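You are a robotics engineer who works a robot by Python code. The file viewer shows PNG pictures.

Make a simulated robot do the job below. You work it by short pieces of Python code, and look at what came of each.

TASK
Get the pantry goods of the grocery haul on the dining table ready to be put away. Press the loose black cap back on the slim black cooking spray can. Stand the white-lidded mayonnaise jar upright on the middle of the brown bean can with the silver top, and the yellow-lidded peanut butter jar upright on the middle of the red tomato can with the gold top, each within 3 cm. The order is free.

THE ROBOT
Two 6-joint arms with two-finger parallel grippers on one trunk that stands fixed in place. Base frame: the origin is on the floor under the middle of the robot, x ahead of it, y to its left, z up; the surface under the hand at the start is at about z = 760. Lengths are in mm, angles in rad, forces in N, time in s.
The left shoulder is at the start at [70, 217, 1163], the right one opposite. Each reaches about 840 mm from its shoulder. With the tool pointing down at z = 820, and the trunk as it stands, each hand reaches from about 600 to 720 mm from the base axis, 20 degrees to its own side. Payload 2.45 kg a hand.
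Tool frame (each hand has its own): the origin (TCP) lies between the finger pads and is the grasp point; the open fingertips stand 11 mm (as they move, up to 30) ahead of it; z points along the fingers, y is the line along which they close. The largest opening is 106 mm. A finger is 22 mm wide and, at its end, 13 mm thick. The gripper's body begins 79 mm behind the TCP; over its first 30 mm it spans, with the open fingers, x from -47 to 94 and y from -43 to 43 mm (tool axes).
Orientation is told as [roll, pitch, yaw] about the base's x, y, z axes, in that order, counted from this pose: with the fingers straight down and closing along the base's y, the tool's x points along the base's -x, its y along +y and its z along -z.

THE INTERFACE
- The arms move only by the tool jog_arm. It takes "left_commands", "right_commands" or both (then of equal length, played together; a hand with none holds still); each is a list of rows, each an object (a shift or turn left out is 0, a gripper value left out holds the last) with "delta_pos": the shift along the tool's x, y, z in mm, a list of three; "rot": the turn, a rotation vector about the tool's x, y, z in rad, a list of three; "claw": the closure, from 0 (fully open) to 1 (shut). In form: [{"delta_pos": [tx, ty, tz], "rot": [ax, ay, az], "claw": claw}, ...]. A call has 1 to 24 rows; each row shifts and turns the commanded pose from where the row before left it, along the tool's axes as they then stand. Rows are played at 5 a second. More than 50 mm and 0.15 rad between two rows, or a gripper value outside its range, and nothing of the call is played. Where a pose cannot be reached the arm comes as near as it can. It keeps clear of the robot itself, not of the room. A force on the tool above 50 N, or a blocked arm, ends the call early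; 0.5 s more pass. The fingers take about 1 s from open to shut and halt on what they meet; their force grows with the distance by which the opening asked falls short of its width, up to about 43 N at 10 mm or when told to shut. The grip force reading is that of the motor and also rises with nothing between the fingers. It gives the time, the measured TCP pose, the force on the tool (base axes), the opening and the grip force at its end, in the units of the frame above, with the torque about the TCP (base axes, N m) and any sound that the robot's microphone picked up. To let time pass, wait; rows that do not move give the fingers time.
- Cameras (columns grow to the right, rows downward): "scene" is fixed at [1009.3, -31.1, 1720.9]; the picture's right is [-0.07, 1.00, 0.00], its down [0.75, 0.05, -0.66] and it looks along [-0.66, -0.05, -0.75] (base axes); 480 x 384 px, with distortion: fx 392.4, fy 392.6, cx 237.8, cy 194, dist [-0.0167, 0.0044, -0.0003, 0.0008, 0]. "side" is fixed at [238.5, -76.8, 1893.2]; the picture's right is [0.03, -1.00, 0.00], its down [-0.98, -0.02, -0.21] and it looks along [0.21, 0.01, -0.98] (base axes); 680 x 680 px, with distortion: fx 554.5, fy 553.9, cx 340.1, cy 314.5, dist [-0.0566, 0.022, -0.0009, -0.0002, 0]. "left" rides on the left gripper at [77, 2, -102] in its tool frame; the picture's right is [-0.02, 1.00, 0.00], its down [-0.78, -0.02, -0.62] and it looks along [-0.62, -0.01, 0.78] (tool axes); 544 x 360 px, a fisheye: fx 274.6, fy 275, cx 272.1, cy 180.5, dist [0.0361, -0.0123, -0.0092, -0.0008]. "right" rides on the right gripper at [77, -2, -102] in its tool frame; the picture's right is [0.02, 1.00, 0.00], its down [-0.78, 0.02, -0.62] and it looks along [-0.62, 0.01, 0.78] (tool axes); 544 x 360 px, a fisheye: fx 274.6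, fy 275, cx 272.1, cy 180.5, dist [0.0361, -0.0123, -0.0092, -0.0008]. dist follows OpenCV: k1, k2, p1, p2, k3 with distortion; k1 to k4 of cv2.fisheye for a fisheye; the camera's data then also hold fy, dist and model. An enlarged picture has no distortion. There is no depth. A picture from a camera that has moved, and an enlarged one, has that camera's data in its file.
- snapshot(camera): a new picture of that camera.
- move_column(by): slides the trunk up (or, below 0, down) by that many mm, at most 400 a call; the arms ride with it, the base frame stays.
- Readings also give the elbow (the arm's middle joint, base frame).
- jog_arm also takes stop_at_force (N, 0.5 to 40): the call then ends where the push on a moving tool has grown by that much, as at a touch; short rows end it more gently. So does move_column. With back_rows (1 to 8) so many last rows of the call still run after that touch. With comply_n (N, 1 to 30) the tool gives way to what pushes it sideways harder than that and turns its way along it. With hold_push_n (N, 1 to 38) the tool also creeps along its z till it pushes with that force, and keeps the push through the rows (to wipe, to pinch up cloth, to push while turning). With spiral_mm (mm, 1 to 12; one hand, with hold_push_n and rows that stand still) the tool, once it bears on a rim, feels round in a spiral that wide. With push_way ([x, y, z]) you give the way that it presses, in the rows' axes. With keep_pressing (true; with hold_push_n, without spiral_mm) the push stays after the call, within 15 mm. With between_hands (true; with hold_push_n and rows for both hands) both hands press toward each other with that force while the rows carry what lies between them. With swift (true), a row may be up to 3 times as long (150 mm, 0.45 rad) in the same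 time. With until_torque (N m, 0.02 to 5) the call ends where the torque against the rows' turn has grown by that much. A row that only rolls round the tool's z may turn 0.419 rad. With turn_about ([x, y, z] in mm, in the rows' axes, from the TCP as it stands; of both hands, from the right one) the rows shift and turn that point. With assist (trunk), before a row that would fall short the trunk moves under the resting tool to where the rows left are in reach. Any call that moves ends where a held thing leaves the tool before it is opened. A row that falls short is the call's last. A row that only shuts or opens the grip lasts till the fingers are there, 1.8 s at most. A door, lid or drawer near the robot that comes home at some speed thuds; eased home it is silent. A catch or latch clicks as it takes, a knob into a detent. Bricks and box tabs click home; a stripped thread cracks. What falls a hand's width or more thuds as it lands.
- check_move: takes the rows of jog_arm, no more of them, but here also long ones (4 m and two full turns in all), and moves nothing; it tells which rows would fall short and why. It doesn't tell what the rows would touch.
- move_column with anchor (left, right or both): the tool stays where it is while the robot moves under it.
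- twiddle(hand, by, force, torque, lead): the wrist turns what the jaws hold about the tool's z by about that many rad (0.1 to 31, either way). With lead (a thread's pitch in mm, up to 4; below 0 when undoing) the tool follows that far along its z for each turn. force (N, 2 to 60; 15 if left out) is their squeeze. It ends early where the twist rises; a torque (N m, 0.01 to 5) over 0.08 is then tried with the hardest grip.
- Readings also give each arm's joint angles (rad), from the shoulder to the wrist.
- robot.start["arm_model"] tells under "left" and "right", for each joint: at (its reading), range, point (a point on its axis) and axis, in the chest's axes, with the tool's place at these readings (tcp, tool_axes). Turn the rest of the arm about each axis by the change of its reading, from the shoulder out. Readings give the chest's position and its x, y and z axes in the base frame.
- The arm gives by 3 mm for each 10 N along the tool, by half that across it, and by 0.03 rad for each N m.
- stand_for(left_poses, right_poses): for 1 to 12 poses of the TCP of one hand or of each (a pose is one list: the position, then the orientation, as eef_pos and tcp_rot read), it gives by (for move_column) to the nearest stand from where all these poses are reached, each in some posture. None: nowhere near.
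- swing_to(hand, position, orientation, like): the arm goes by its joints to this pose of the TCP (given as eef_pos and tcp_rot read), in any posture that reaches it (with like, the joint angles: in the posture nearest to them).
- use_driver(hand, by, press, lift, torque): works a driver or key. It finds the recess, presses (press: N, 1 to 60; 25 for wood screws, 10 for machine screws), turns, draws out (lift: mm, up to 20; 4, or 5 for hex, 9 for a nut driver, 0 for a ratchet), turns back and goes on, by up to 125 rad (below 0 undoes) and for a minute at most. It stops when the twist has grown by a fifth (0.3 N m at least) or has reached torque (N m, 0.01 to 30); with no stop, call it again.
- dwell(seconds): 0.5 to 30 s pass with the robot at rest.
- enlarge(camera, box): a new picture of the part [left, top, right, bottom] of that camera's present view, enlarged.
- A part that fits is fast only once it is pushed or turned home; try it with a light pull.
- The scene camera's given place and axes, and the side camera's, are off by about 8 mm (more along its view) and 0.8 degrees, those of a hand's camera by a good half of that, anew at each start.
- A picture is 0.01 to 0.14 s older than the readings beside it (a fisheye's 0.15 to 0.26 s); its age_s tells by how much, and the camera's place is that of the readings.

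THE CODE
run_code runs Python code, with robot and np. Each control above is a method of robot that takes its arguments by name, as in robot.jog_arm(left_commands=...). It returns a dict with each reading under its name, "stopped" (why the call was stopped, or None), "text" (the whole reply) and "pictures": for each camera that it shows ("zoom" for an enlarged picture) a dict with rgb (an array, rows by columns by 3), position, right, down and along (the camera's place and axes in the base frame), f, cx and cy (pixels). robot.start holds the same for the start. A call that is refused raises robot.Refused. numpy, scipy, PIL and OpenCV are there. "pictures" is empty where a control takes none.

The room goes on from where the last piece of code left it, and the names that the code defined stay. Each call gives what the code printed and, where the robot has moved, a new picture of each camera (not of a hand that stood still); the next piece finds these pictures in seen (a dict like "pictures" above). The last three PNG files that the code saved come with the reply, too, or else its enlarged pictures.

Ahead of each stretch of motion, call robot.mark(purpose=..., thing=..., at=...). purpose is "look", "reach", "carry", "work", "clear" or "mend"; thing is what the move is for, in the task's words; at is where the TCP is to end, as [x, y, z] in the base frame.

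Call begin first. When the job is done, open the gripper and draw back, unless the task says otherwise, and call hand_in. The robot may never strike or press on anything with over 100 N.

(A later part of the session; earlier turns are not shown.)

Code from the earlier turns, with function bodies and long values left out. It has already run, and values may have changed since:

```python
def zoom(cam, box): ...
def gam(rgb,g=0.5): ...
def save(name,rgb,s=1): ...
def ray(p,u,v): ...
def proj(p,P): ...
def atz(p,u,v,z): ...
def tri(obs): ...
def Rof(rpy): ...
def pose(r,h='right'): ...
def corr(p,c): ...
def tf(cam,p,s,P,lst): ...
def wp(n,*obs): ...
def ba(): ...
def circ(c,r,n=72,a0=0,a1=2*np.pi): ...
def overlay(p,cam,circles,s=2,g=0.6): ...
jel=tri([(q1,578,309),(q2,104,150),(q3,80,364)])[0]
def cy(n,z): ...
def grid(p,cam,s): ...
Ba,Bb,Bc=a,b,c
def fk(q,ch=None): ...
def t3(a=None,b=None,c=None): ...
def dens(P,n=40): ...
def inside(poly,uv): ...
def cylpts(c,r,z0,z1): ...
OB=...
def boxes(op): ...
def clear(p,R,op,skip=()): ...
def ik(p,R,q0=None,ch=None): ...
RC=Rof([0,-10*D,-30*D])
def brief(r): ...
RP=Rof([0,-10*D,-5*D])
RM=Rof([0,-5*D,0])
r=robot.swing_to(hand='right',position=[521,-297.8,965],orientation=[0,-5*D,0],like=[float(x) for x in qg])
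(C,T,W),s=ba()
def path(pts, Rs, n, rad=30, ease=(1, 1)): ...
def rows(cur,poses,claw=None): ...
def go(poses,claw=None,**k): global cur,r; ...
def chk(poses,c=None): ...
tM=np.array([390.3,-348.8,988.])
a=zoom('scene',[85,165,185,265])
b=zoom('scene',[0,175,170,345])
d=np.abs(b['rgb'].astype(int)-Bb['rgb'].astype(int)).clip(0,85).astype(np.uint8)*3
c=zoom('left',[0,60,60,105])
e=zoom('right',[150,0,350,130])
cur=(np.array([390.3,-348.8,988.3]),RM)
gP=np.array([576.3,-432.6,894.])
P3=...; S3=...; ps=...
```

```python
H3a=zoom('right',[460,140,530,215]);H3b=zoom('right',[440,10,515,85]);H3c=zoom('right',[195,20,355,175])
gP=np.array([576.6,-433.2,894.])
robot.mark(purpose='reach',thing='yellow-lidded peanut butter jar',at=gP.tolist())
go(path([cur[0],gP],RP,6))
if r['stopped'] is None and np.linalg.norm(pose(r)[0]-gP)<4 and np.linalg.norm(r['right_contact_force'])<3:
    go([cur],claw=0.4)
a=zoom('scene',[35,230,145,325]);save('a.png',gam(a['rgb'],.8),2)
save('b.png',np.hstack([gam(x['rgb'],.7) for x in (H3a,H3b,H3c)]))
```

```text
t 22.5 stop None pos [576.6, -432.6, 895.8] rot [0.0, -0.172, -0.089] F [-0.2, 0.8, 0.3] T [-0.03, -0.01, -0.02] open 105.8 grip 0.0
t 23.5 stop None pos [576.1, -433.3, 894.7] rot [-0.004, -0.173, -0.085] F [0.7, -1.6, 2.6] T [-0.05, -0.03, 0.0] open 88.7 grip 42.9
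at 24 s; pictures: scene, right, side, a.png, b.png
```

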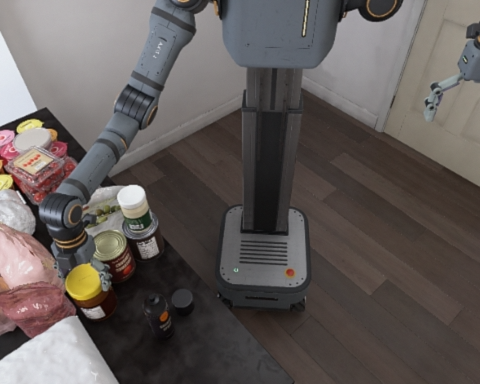

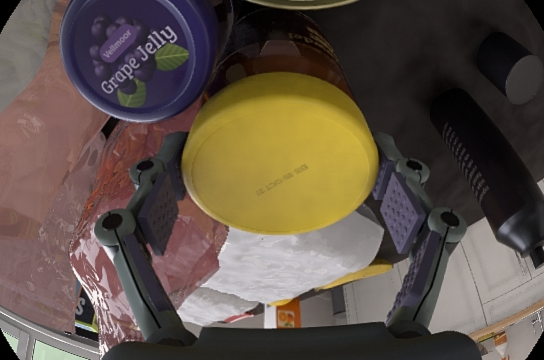

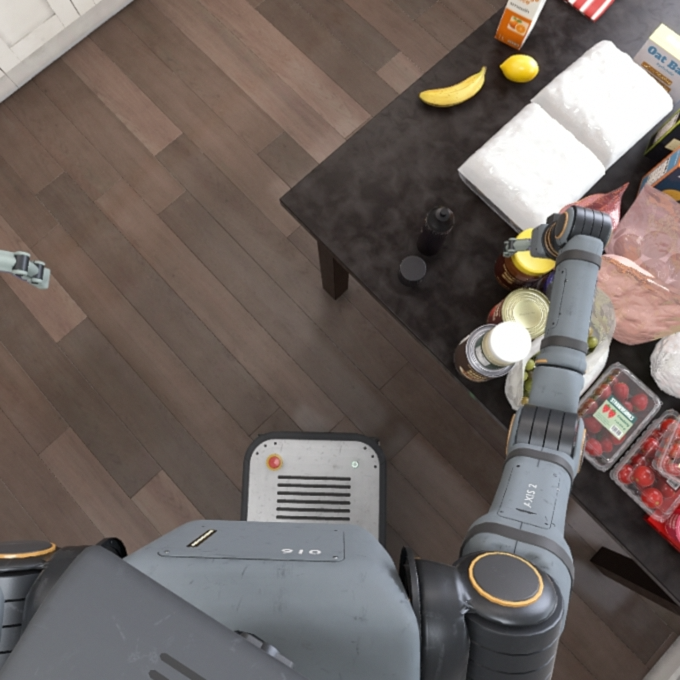

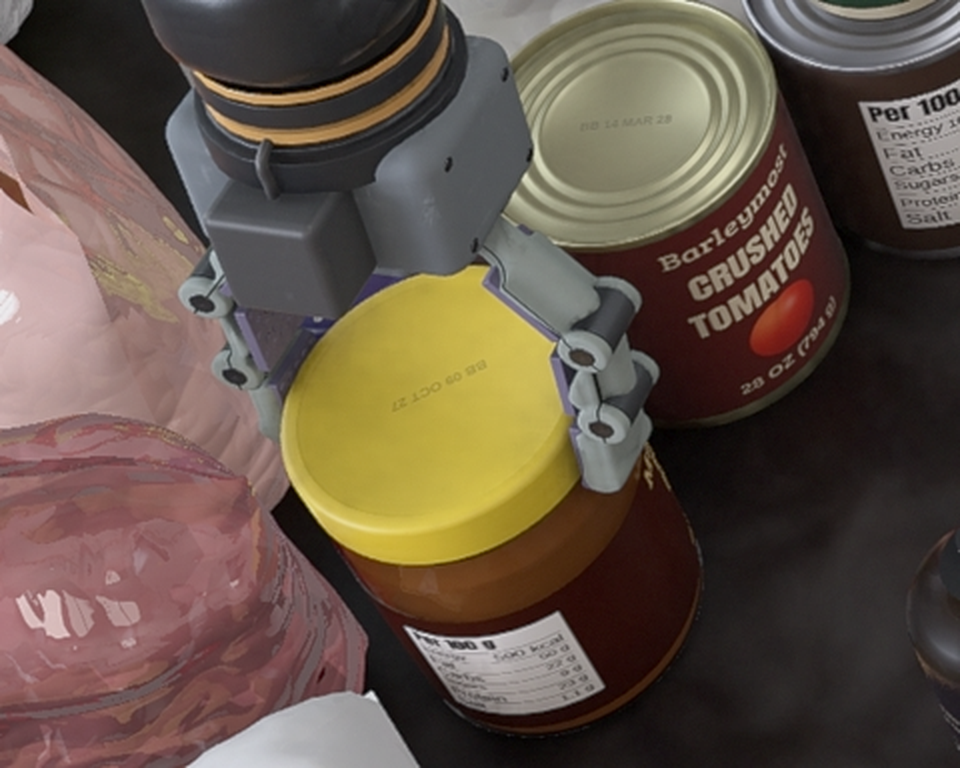

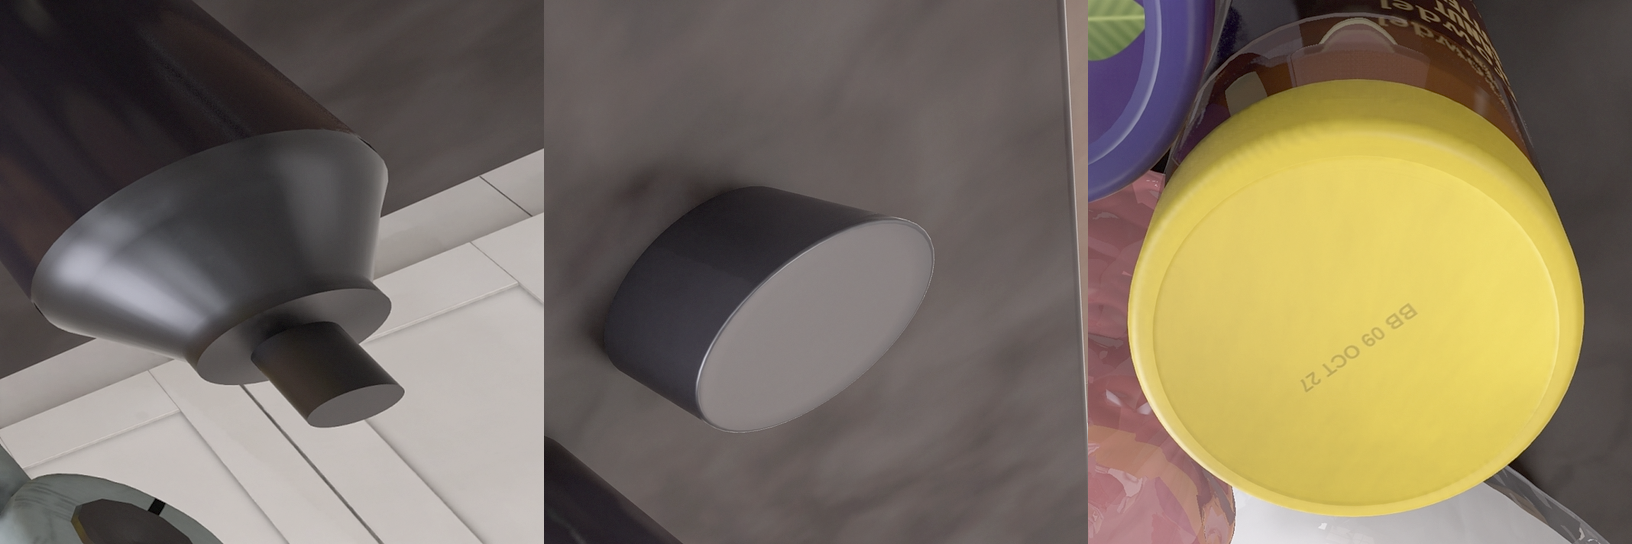

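```python
tP=np.array([463.8,-416.8,1011.])
ps=path([cur[0],[574,-428,1052],[tP[0]+4,tP[1]+1,1052],tP+[0,0,10]],RP,20,rad=[38,16])
t=robot.check_move(right_commands=rows(cur,ps))['text'];print(t)
bad=False
for p,R in ps:
    bo=p[2]-138;gj=np.hypot(*(p-jel)[:2])-80;gt=np.hypot(*(p-W['tom'])[:2])-96
    print(p.round(),'bottom',round(bo),'gap jelly',round(gj),'gap tom',round(gt));bad|=(gj<3 and bo<897)
if 'every row' in t and not bad:
    robot.mark(purpose='carry',thing='yellow-lidded peanut butter jar',at=tP.tolist())
    go(ps)
    a=zoom('scene',[45,180,165,290]);save('a.png',gam(a['rgb'],.8),2)
    b=zoom('left',[0,60,75,135]);save('b.png',gam(b['rgb'],.8),1.5)
```

```text
every row is in reach
[ 577. -433.  896.] bottom 758 gap jelly 3 gap tom 18
[ 576. -433.  903.] bottom 765 gap jelly 3 gap tom 18
[ 576. -433.  914.] bottom 776 gap jelly 3 gap tom 18
[ 576. -432.  929.] bottom 791 gap jelly 3 gap tom 17
[ 576. -432.  945.] bottom 807 gap jelly 3 gap tom 17
[ 575. -431.  963.] bottom 825 gap jelly 4 gap tom 17
[ 575. -430.  981.] bottom 843 gap jelly 4 gap tom 16
[ 575. -430. 1000.] bottom 862 gap jelly 4 gap tom 16
[ 574. -429. 1018.] bottom 880 gap jelly 4 gap tom 16
[ 570. -428. 1035.] bottom 897 gap jelly 2 gap tom 11
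[ 558. -426. 1048.] bottom 910 gap jelly -5 gap tom -2
[ 540. -424. 1052.] bottom 914 gap jelly -11 gap tom -19
[ 522. -422. 1052.] bottom 914 gap jelly -13 gap tom -37
[ 504. -420. 1052.] bottom 914 gap jelly -11 gap tom -55
[ 487. -418. 1052.] bottom 914 gap jelly -5 gap tom -72
[ 473. -416. 1049.] bottom 911 gap jelly 3 gap tom -87
[ 466. -416. 1038.] bottom 900 gap jelly 7 gap tom -93
[ 465. -417. 1029.] bottom 891 gap jelly 7 gap tom -94
[ 464. -417. 1023.] bottom 885 gap jelly 7 gap tom -95
[ 464. -417. 1021.] bottom 883 gap jelly 8 gap tom -95
at 24 s; pictures: scene, side
```

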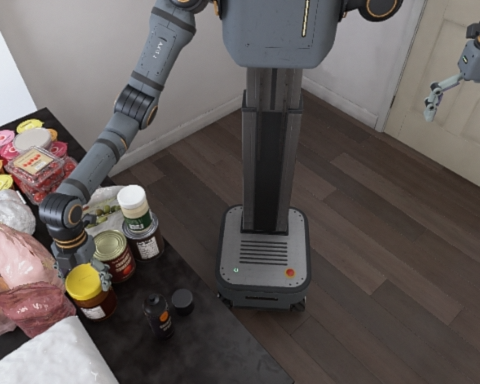

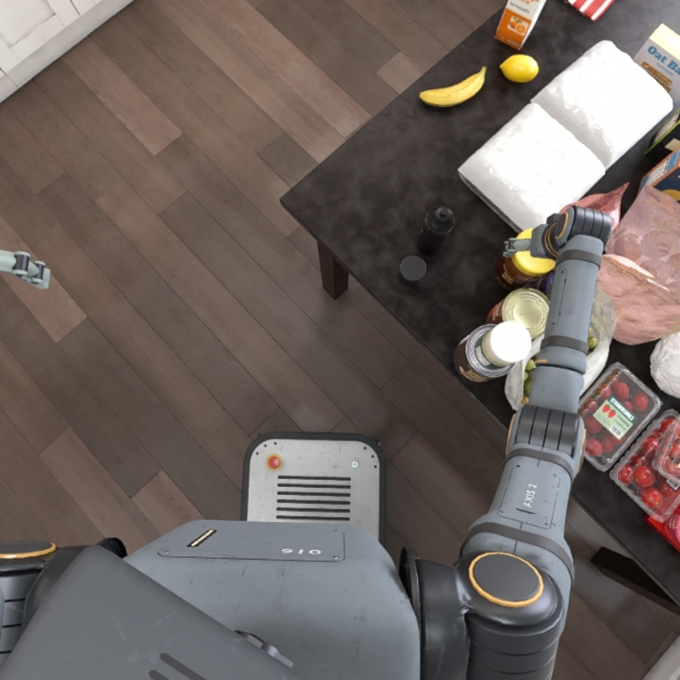

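```python
ps=path([cur[0],[577,-412,1054],[tP[0]+4,tP[1]+2,1054],tP+[0,0,10]],RP,20,rad=[36,16])
t=robot.check_move(right_commands=rows(cur,ps))['text'];print(t)
print([(round(p[2]-138),round(np.hypot(*(p-jel)[:2])-80)) for p,R in ps])
if 'every row' in t:
    robot.mark(purpose='carry',thing='yellow-lidded peanut butter jar',at=tP.tolist())
    go(ps)
    a=zoom('scene',[45,180,165,290]);save('a.png',gam(a['rgb'],.8),2)
    b=zoom('left',[0,60,75,135]);save('b.png',gam(b['rgb'],.8),1.5)
```

```text
every row is in reach
[(758, 3), (765, 4), (777, 5), (791, 6), (808, 8), (827, 10), (845, 11), (864, 13), (882, 15), (900, 14), (913, 8), (916, 0), (916, -5), (916, -5), (916, -1), (912, 5), (901, 7), (891, 7), (885, 8), (883, 8)]
t 28.0 stop None pos [464.8, -417.4, 1020.4] rot [0.002, -0.169, -0.088] F [0.4, -0.2, -7.9] T [0.01, 0.02, 0.0] open 88.7 grip 43.0
at 28 s; pictures: scene, right, side, a.png, b.png
```

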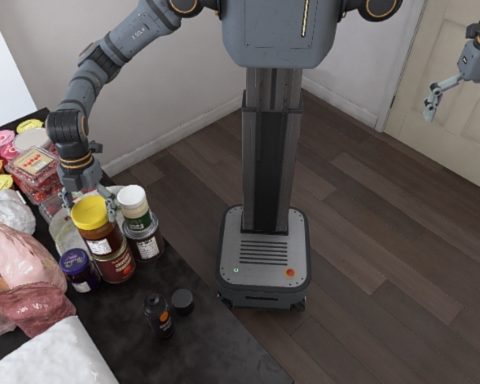

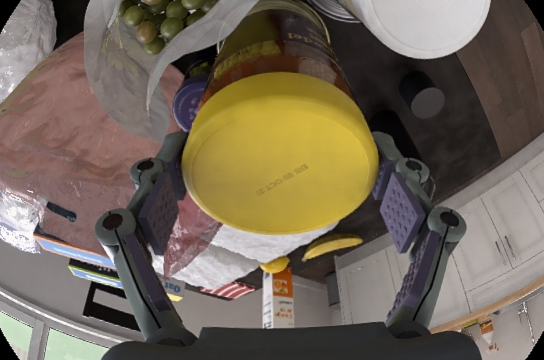

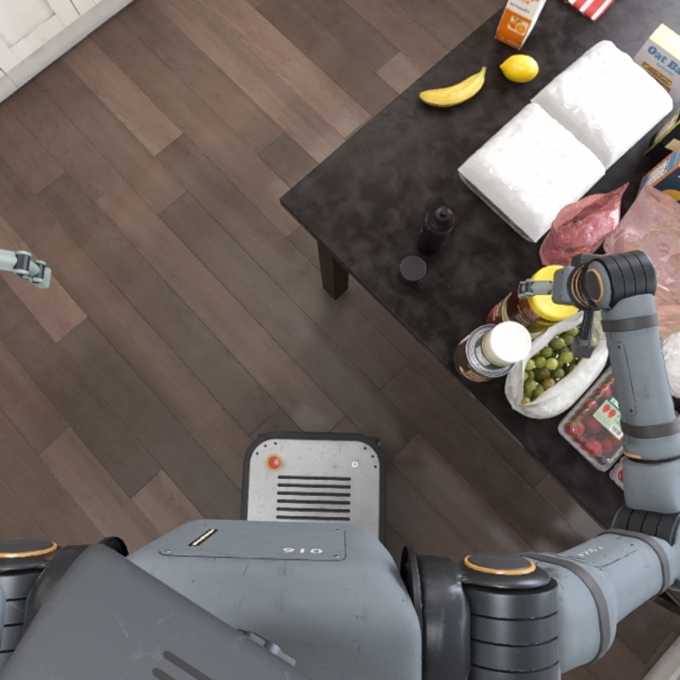

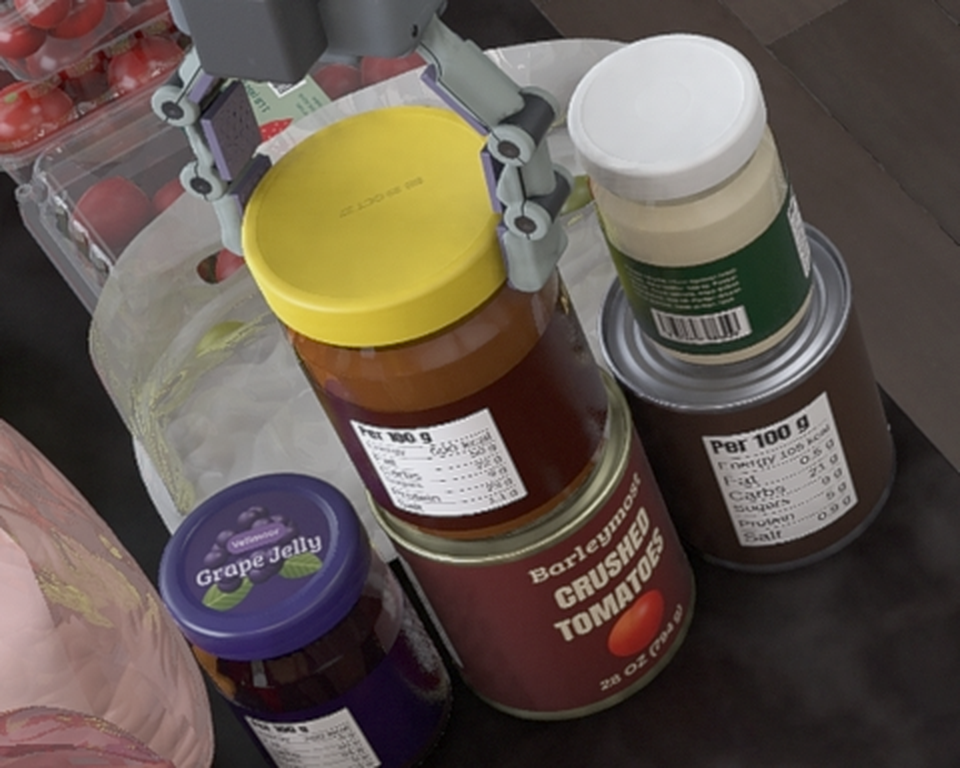

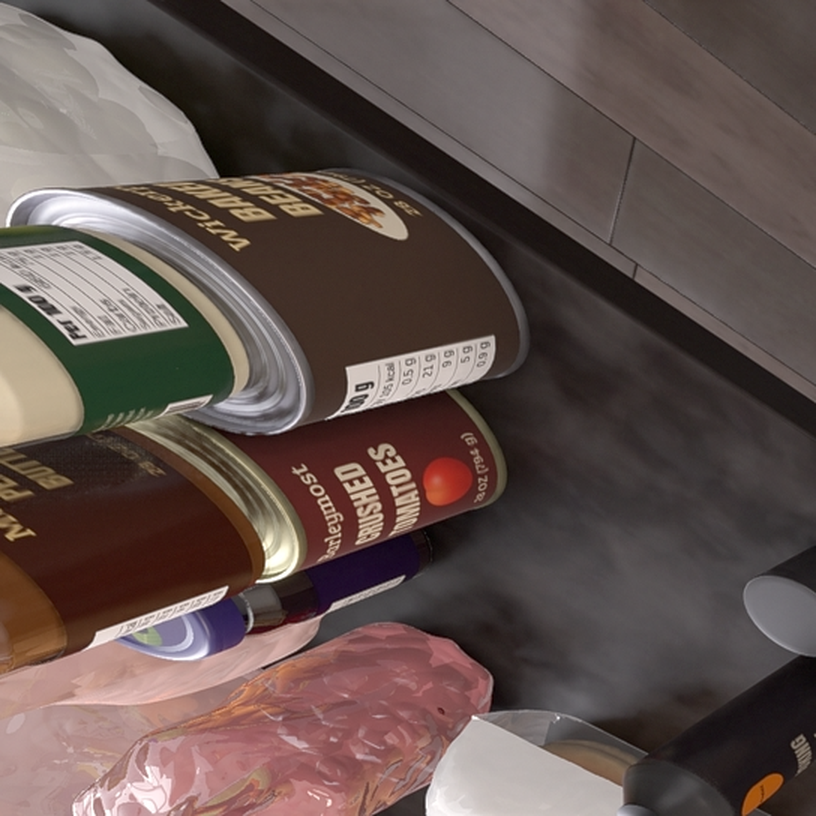

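```python
robot.mark(purpose='carry',thing='yellow-lidded peanut butter jar',at=tP.tolist())
ps=[(cur[0]+[0,0,-d],RP) for d in np.cumsum([3,3,2,2,2,2,2,2,2])]
go(ps,stop_at_force=6)
if r['stopped']:
    cur=(np.array([tP[0],tP[1],r['right_eef_pos'][2]]),RP)
    if r['right_contact_force'][2]<-3: go([(cur[0]+[0,0,-2],RP)])
a=zoom('scene',[45,180,165,290]);save('a.png',gam(a['rgb'],.8),2)
tf('scene',S3,2,P3,[('B',-1,-1,148,387),('A',-1,-1,182,458),('B',-1,1,546,441),('A',-1,1,566,510),('U',-1,1,401,277),('U',1,1,454,198),('L',-1,1,427,353),('L',1,1,478,273)])
wp('noz',('right',H3a,355,405));wp('cup',('right',H3a,294,336));wp('cap',('right',H3b,816-544,325));wp('pb',('right',H3c,1357-1088,349))
(C,T,W),s=ba()
for d in (C,T,W):
    for k,v in d.items(): print(k,v)
print(np.linalg.norm(s.fun[:-24].reshape(-1,3),axis=1).round(1), s.fun[-24:].round(1))
```

```text
t 29.6 stop stopped in row 6 (right hand): the force on the tool changed by as much as was asked; the commanded pose now lies on the row's line, as far along as the tool got pos [464.4, -416.9, 1012.9] rot [0.0, -0.169, -0.088] F [-0.5, -0.1, -6.9] T [-0.06, 0.01, -0.01] open 88.7 grip 43.4
t 30.0 stop None pos [464.1, -416.7, 1012.7] rot [-0.002, -0.171, -0.086] F [-0.1, 0.6, -4.8] T [-0.1, -0.02, -0.01] open 88.7 grip 42.4
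scene [-0.001 -0.008  0.006  1.105 -0.086 -6.163]
side [-0.004 -0.004  0.001 -0.784  1.505  6.367]
left [-0.004 -0.002 -0.001 -2.027 -0.681 -6.044]
right [ 0.004 -0.005  0.016 -1.301  1.761  5.186]
A [ 12.302  65.643 -20.011]
B [ 12.299  66.45  -52.246]
U [  16.962   39.202 -124.201]
L [ 17.095  39.26  -92.039]
bean [ 390.256 -349.369  872.546]
cap [ 565.649 -211.692  806.351]
cup [ 633.776 -251.32   927.842]
mayo [ 527.534 -297.945  872.675]
noz [ 634.107 -251.225  941.388]
pb [ 577.123 -433.346  898.878]
tom [ 462.995 -417.962  872.338]
[0.5 0.4 0.5 0.2 0.3 0.2 0.5 0.2 0.2 0.5 0.4 0.9 0.2 0.5 0.2 0.6 0.2 0.1 0.1 0.1 0.5 0.1 0.4 0.2 0.8 0.6 0.1 0.1 0.2 0.5 0.2 0.3 0.2 0.1 0.6 0.4 0.5
 0.7 0.3 0.6 0.3 0.7 0.4 1.1 1.1 0.3 0.4 0.3 0.3 0.5 0.3 0.2 0.2 0.9 0.4 0.1 0.9 0.4 0.7 1.  1.3 0.4 0.6 0.6 0.6 0.8 0.7 0.6 0.4 1.4 1.2 0.9 0.6 1.
 0.7 1.  1.4 0.4] [-0.1 -0.8  0.6  0.2 -0.  -0.6 -0.4 -0.4  0.1 -0.1  0.3  0.6 -0.8 -0.3 -0.1 -0.6 -0.2 -1.1  0.8 -0.8  2.9 -0.4  0.5  0.9]
at 30 s; pictures: scene, right, side, a.png
```

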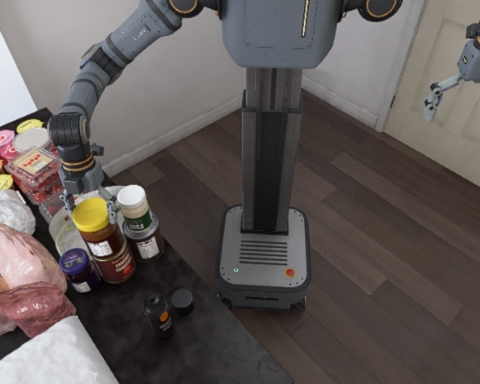

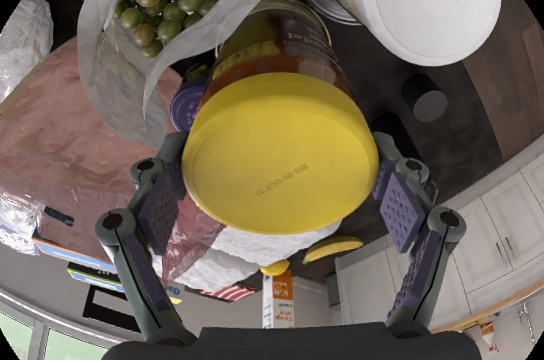

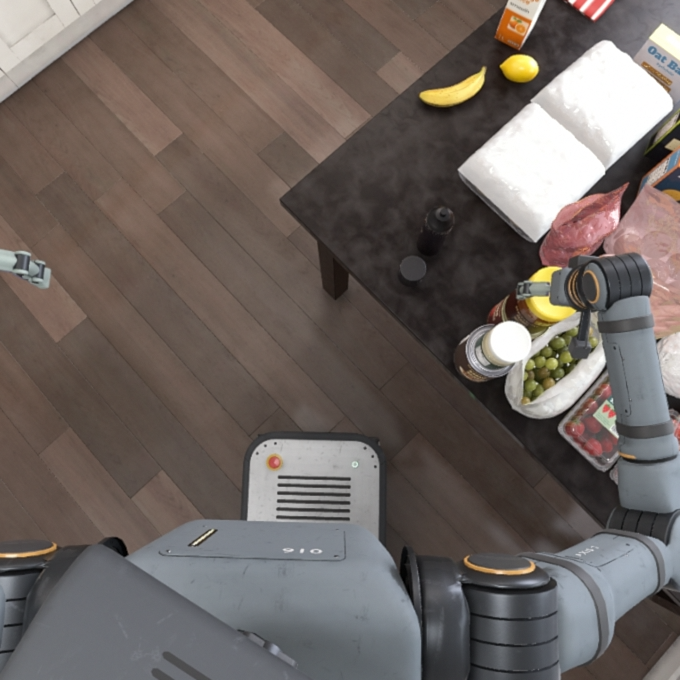

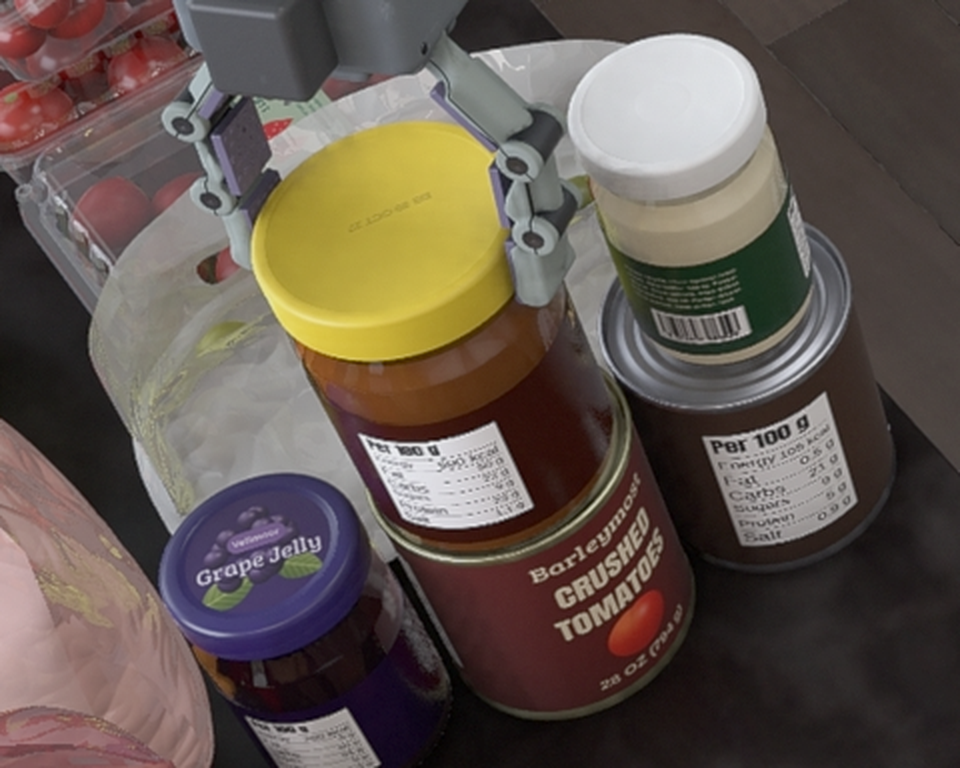

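```python
OB['pb']=cylpts(W['tom'],46,873,1018)
gC=np.array([W['cap'][0]-2.1,W['cap'][1]+1.2,802.])
c0=(cur[0]+[0,0,-1.5],RP)
ps=path([c0[0],[465,-415,1068],[548,-202,1035],gC+[-2,1,75]],[RP,RP,RC,RC],20,rad=[25,70])
cl=[0]*5+[0.3]*15
t=robot.check_move(right_commands=rows(c0,ps))['text'];print(t)
cc=[clear(p,R,106) for p,R in ps];print(cc)
if 'every row' in t and min([min(c.values()) for c in cc[3:] if c])>8:
    robot.mark(purpose='clear',thing='yellow-lidded peanut butter jar',at=c0[0].tolist())
    go([c0,c0],claw=[None,0.0])
    if r['right_opening']>102:
        robot.mark(purpose='reach',thing='loose black cap',at=gC.tolist())
        go(ps,claw=cl)
        H4=robot.snapshot(camera='right')['pictures']['right'];P4=pose(r)
        cs=[(W['cap'],26),(cy('cap',755.5),26),(W['cup'],13),(cy('cup',755.5),26),(cy('cup',905),26)]
        save('a.png',overlay(H4,'right',cs,2.4))
        S4=zoom('scene',[120,230,240,345]);save('b.png',gam(S4['rgb'],.7),2)
```

```text
every row is in reach
[{'pb': 6, 'mayo': 35}, {'pb': 5, 'mayo': 39}, {'pb': 11, 'mayo': 50}, {'pb': 29}, {'pb': 33}, {'pb': 29}, {'pb': 25}, {'pb': 22}, {'pb': 31}, {'pb': 55}, {}, {}, {}, {}, {}, {}, {}, {'spray': 57}, {'spray': 52}, {'spray': 50}]
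t 31.1 stop None pos [463.1, -415.5, 1008.8] rot [-0.002, -0.171, -0.086] F [-0.5, -0.3, 0.5] T [0.0, 0.02, 0.0] open 105.5 grip 0.1
t 35.9 stop None pos [560.4, -209.9, 877.9] rot [0.0, -0.175, -0.52] F [0.3, 0.3, 0.5] T [0.0, 0.01, -0.02] open 74.3 grip 0.1
at 36 s; pictures: scene, right, side, a.png, b.png
```

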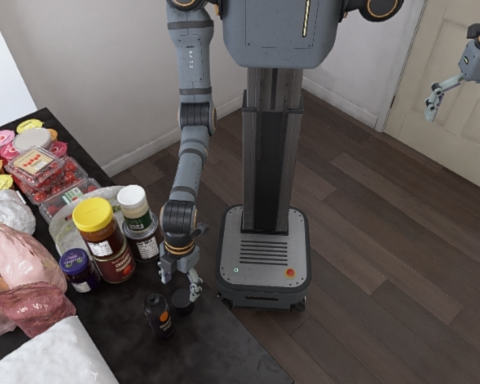

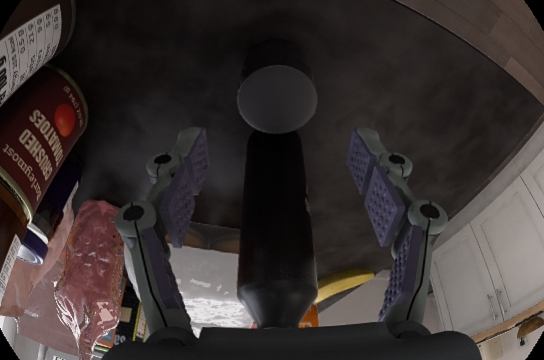

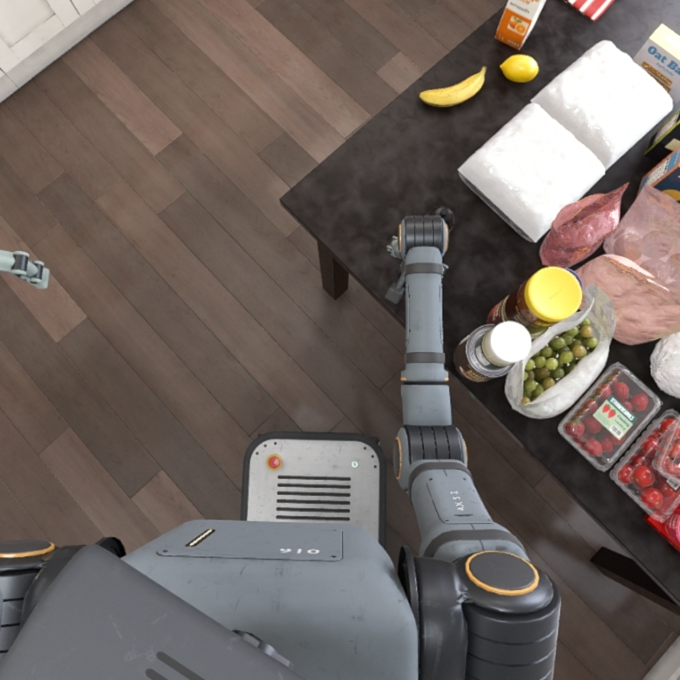

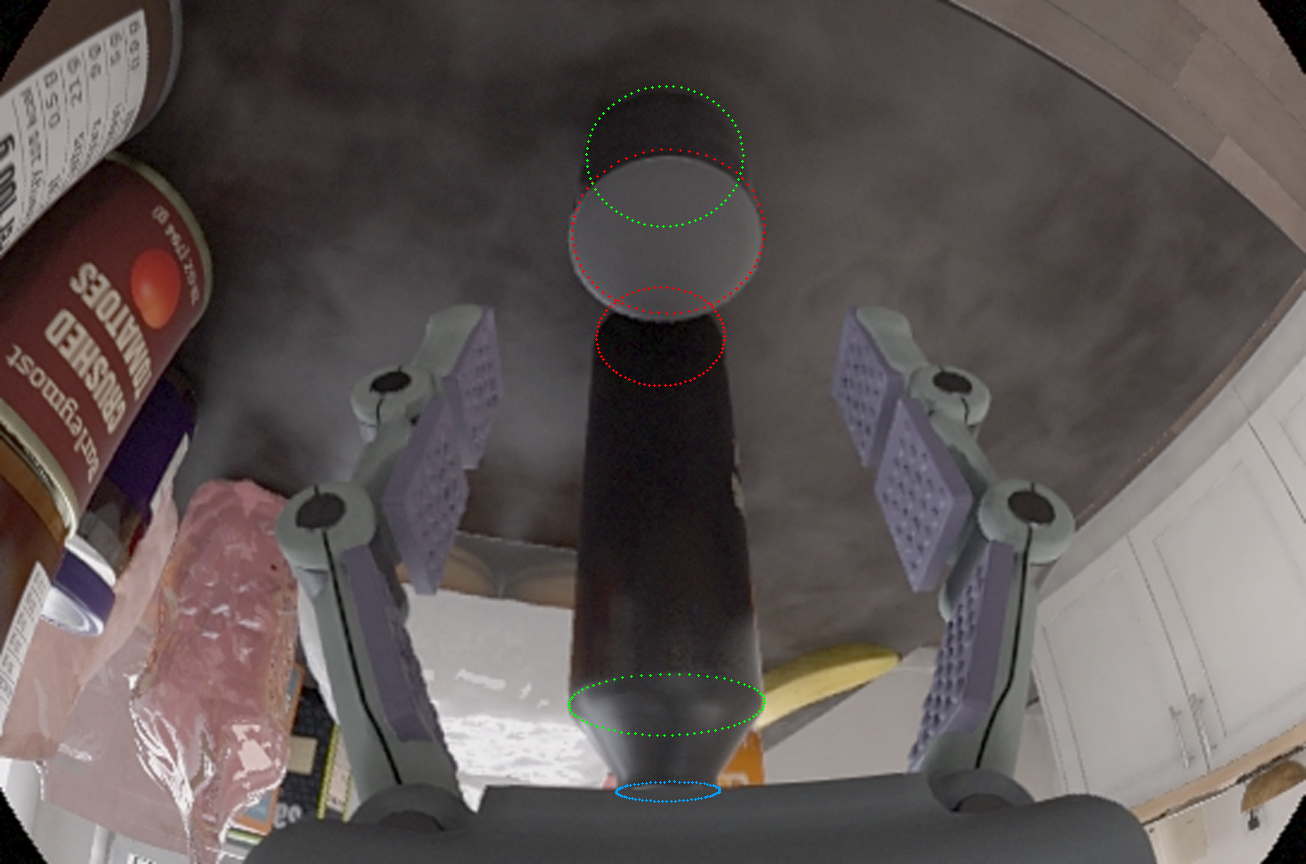

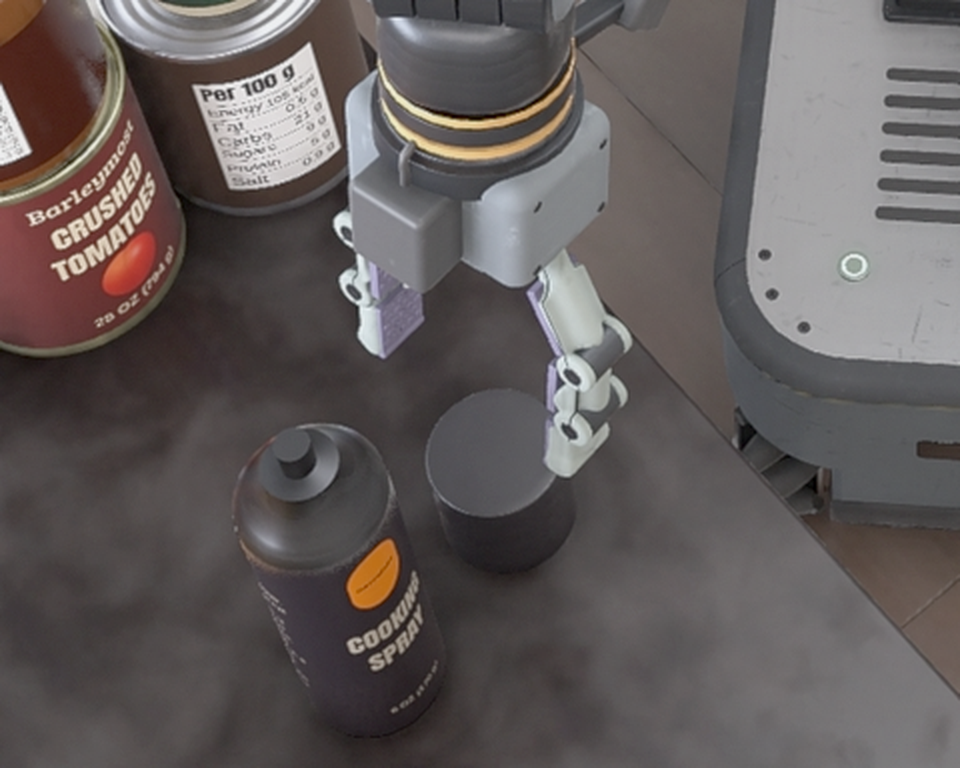

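```python
H4a=zoom('right',[220,25,335,140]);H4b=zoom('right',[220,230,335,345])
L4=zoom('left',[35,100,110,180]);S4b=zoom('scene',[130,275,210,345])
gC=np.array([564.4,-211.0,802.])
print(clear(gC,RC,74,['cap']))
robot.mark(purpose='reach',thing='loose black cap',at=gC.tolist())
go(path([cur[0],gC+[0,0,30],gC],RC,7))
if r['stopped'] is None and np.linalg.norm(pose(r)[0]-gC)<4 and np.linalg.norm(r['right_contact_force'])<3:
    go([cur],claw=0.68)
P5=pose(r)
L5=zoom('left',[35,100,110,180]);S5=zoom('scene',[130,275,210,345]);H5=zoom('right',[195,60,365,230])
save('a.png',np.hstack([gam(S4b['rgb'],.7),gam(S5['rgb'],.7)]),1.6);save('b.png',np.hstack([gam(L4['rgb'],.7),gam(L5['rgb'],.7)]),1.4);save('c.png',np.hstack([gam(x['rgb'],.7) for x in (H4a,H4b,H5)]))
```

```text
{'spray': 21}
t 37.7 stop None pos [564.2, -212.1, 802.3] rot [-0.002, -0.175, -0.522] F [0.9, 0.4, 0.0] T [0.02, -0.01, 0.03] open 74.3 grip 0.0
t 38.6 stop None pos [562.9, -210.9, 801.0] rot [-0.002, -0.175, -0.522] F [-0.4, 0.1, -0.3] T [-0.01, 0.0, 0.02] open 53.0 grip 42.6
at 39 s; pictures: scene, right, side, a.png, b.png, c.png
```

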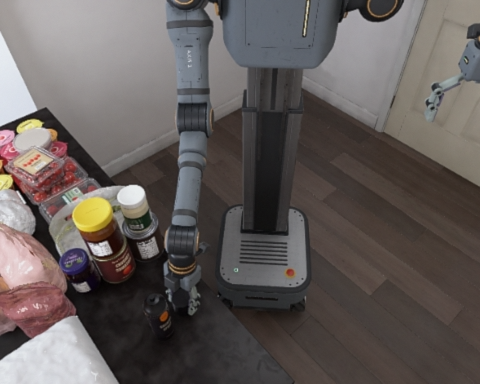

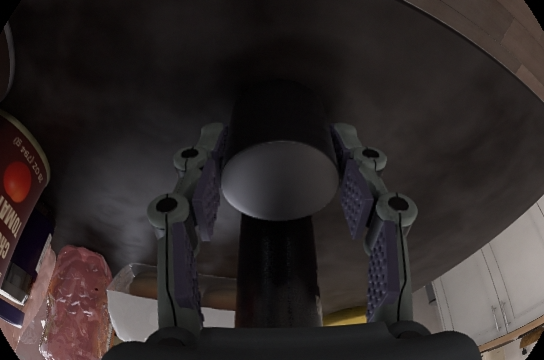

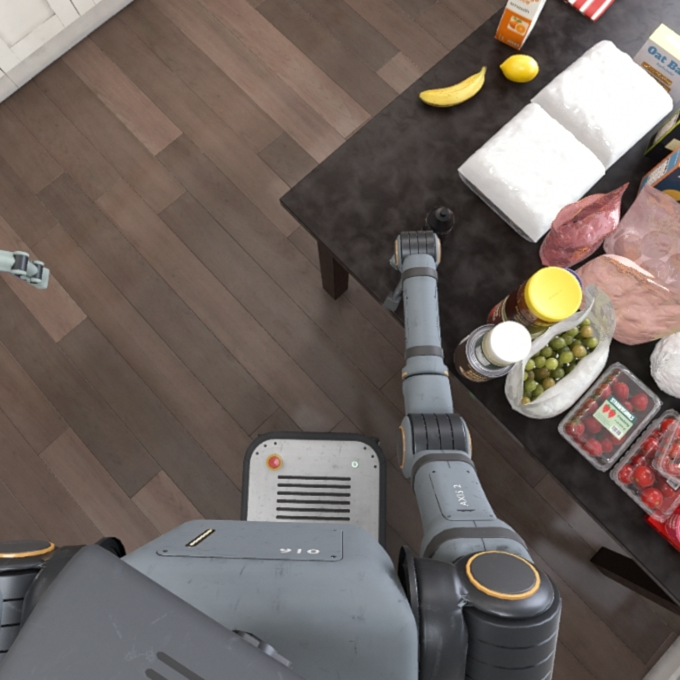

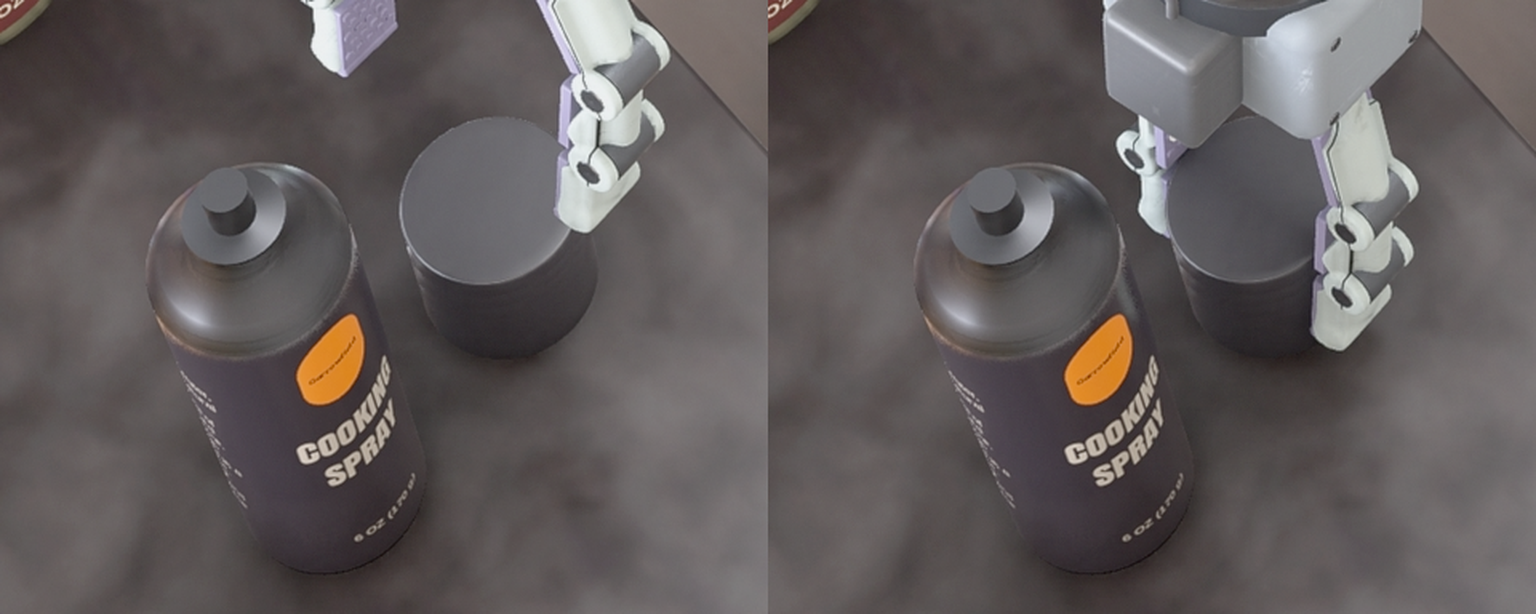

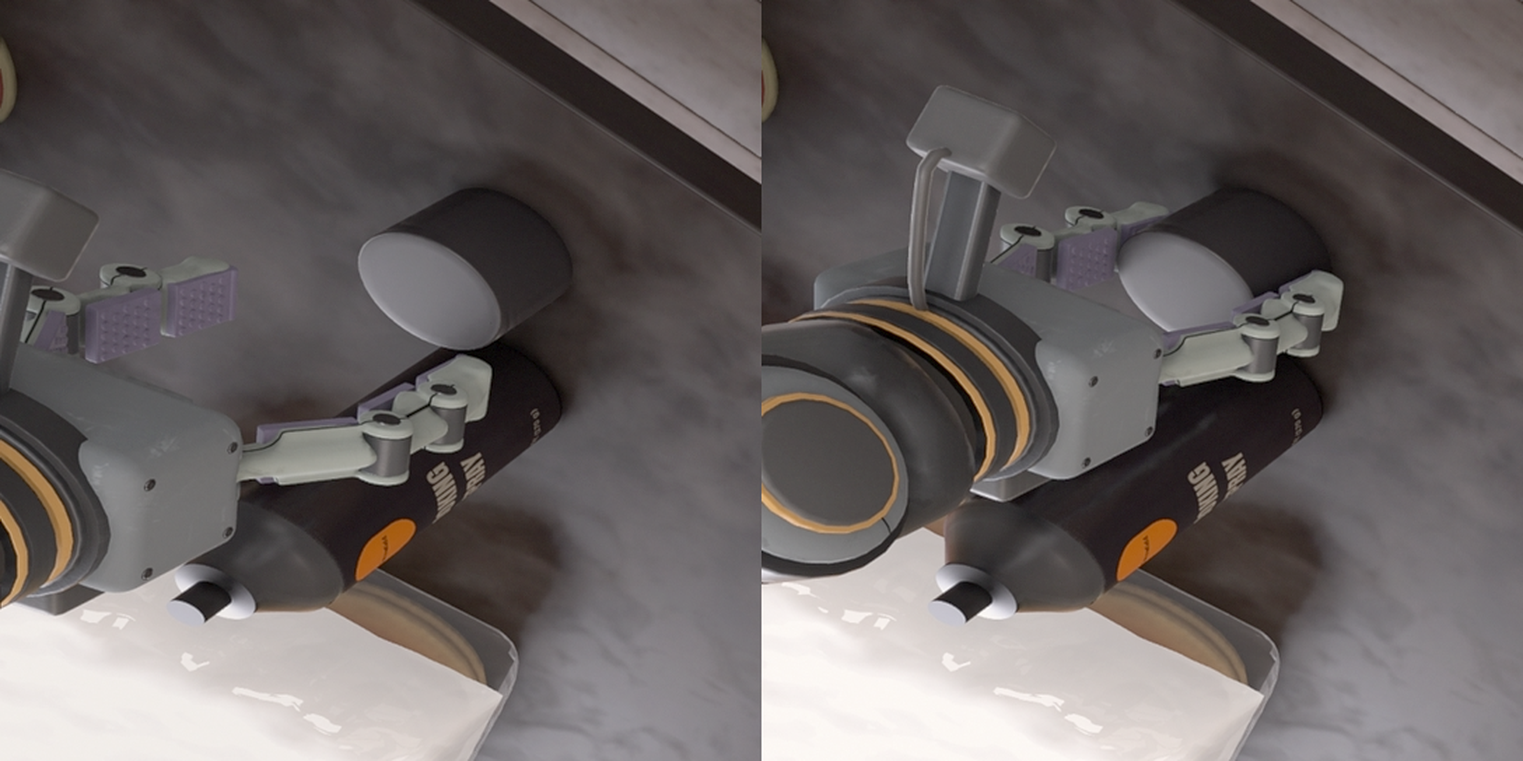

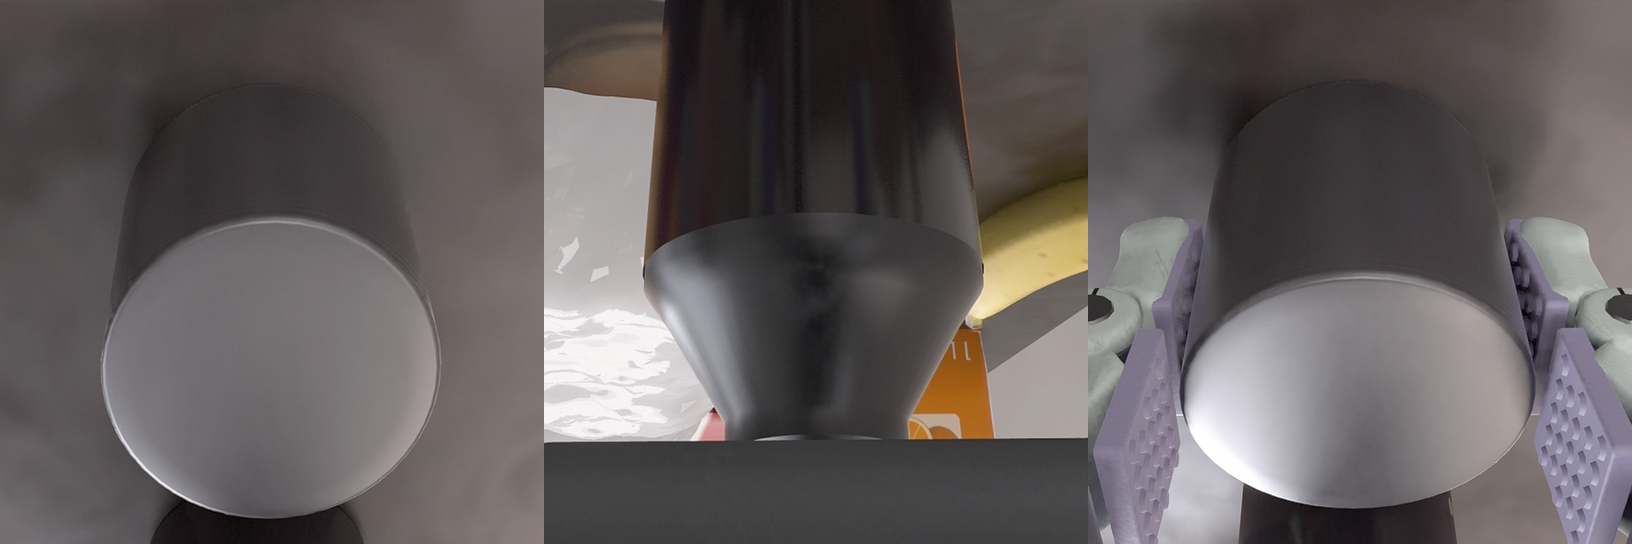

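```python
dv=(W['cup']+W['noz'])/2-W['cap'];print(dv)
tC=np.array([gC[0]+dv[0],gC[1]+dv[1],950.])
ps=path([cur[0],[gC[0]-2,gC[1]+1,1016],[tC[0],tC[1],1016],[tC[0],tC[1],967]],RC,20,rad=[26,24])
t=robot.check_move(right_commands=rows(cur,ps))['text'];print(t)
print([(round(p[2]-46),round(np.hypot(*(p-tC)[:2]))) for p,R in ps])
if 'every row' in t:
    robot.mark(purpose='carry',thing='loose black cap',at=tC.tolist())
    go(ps);P6=pose(r)
    L6=zoom('left',[25,125,90,190]);S6=zoom('scene',[115,265,195,335]);H6=zoom('right',[195,20,365,230]);D6=zoom('side',[385,165,495,275])
    save('a.png',gam(S6['rgb'],.6),2.4);save('b.png',np.hstack([gam(L6['rgb'],.6),gam(H6['rgb'],.6)]),1.5);save('c.png',gam(D6['rgb'],.6),1.3)
```

```text
[ 68.293 -39.581 128.264]
every row is in reach
[(759, 79), (767, 79), (780, 79), (797, 79), (816, 80), (837, 80), (859, 80), (880, 80), (901, 80), (922, 81), (944, 81), (963, 75), (970, 55), (970, 34), (969, 14), (957, 2), (942, 0), (930, 0), (923, 0), (921, 0)]
t 43.0 stop None pos [632.5, -252.0, 967.9] rot [-0.002, -0.175, -0.522] F [-0.1, 1.0, -0.5] T [0.02, -0.03, -0.01] open 53.0 grip 42.6
at 43 s; pictures: scene, right, side, a.png, b.png, c.png
```

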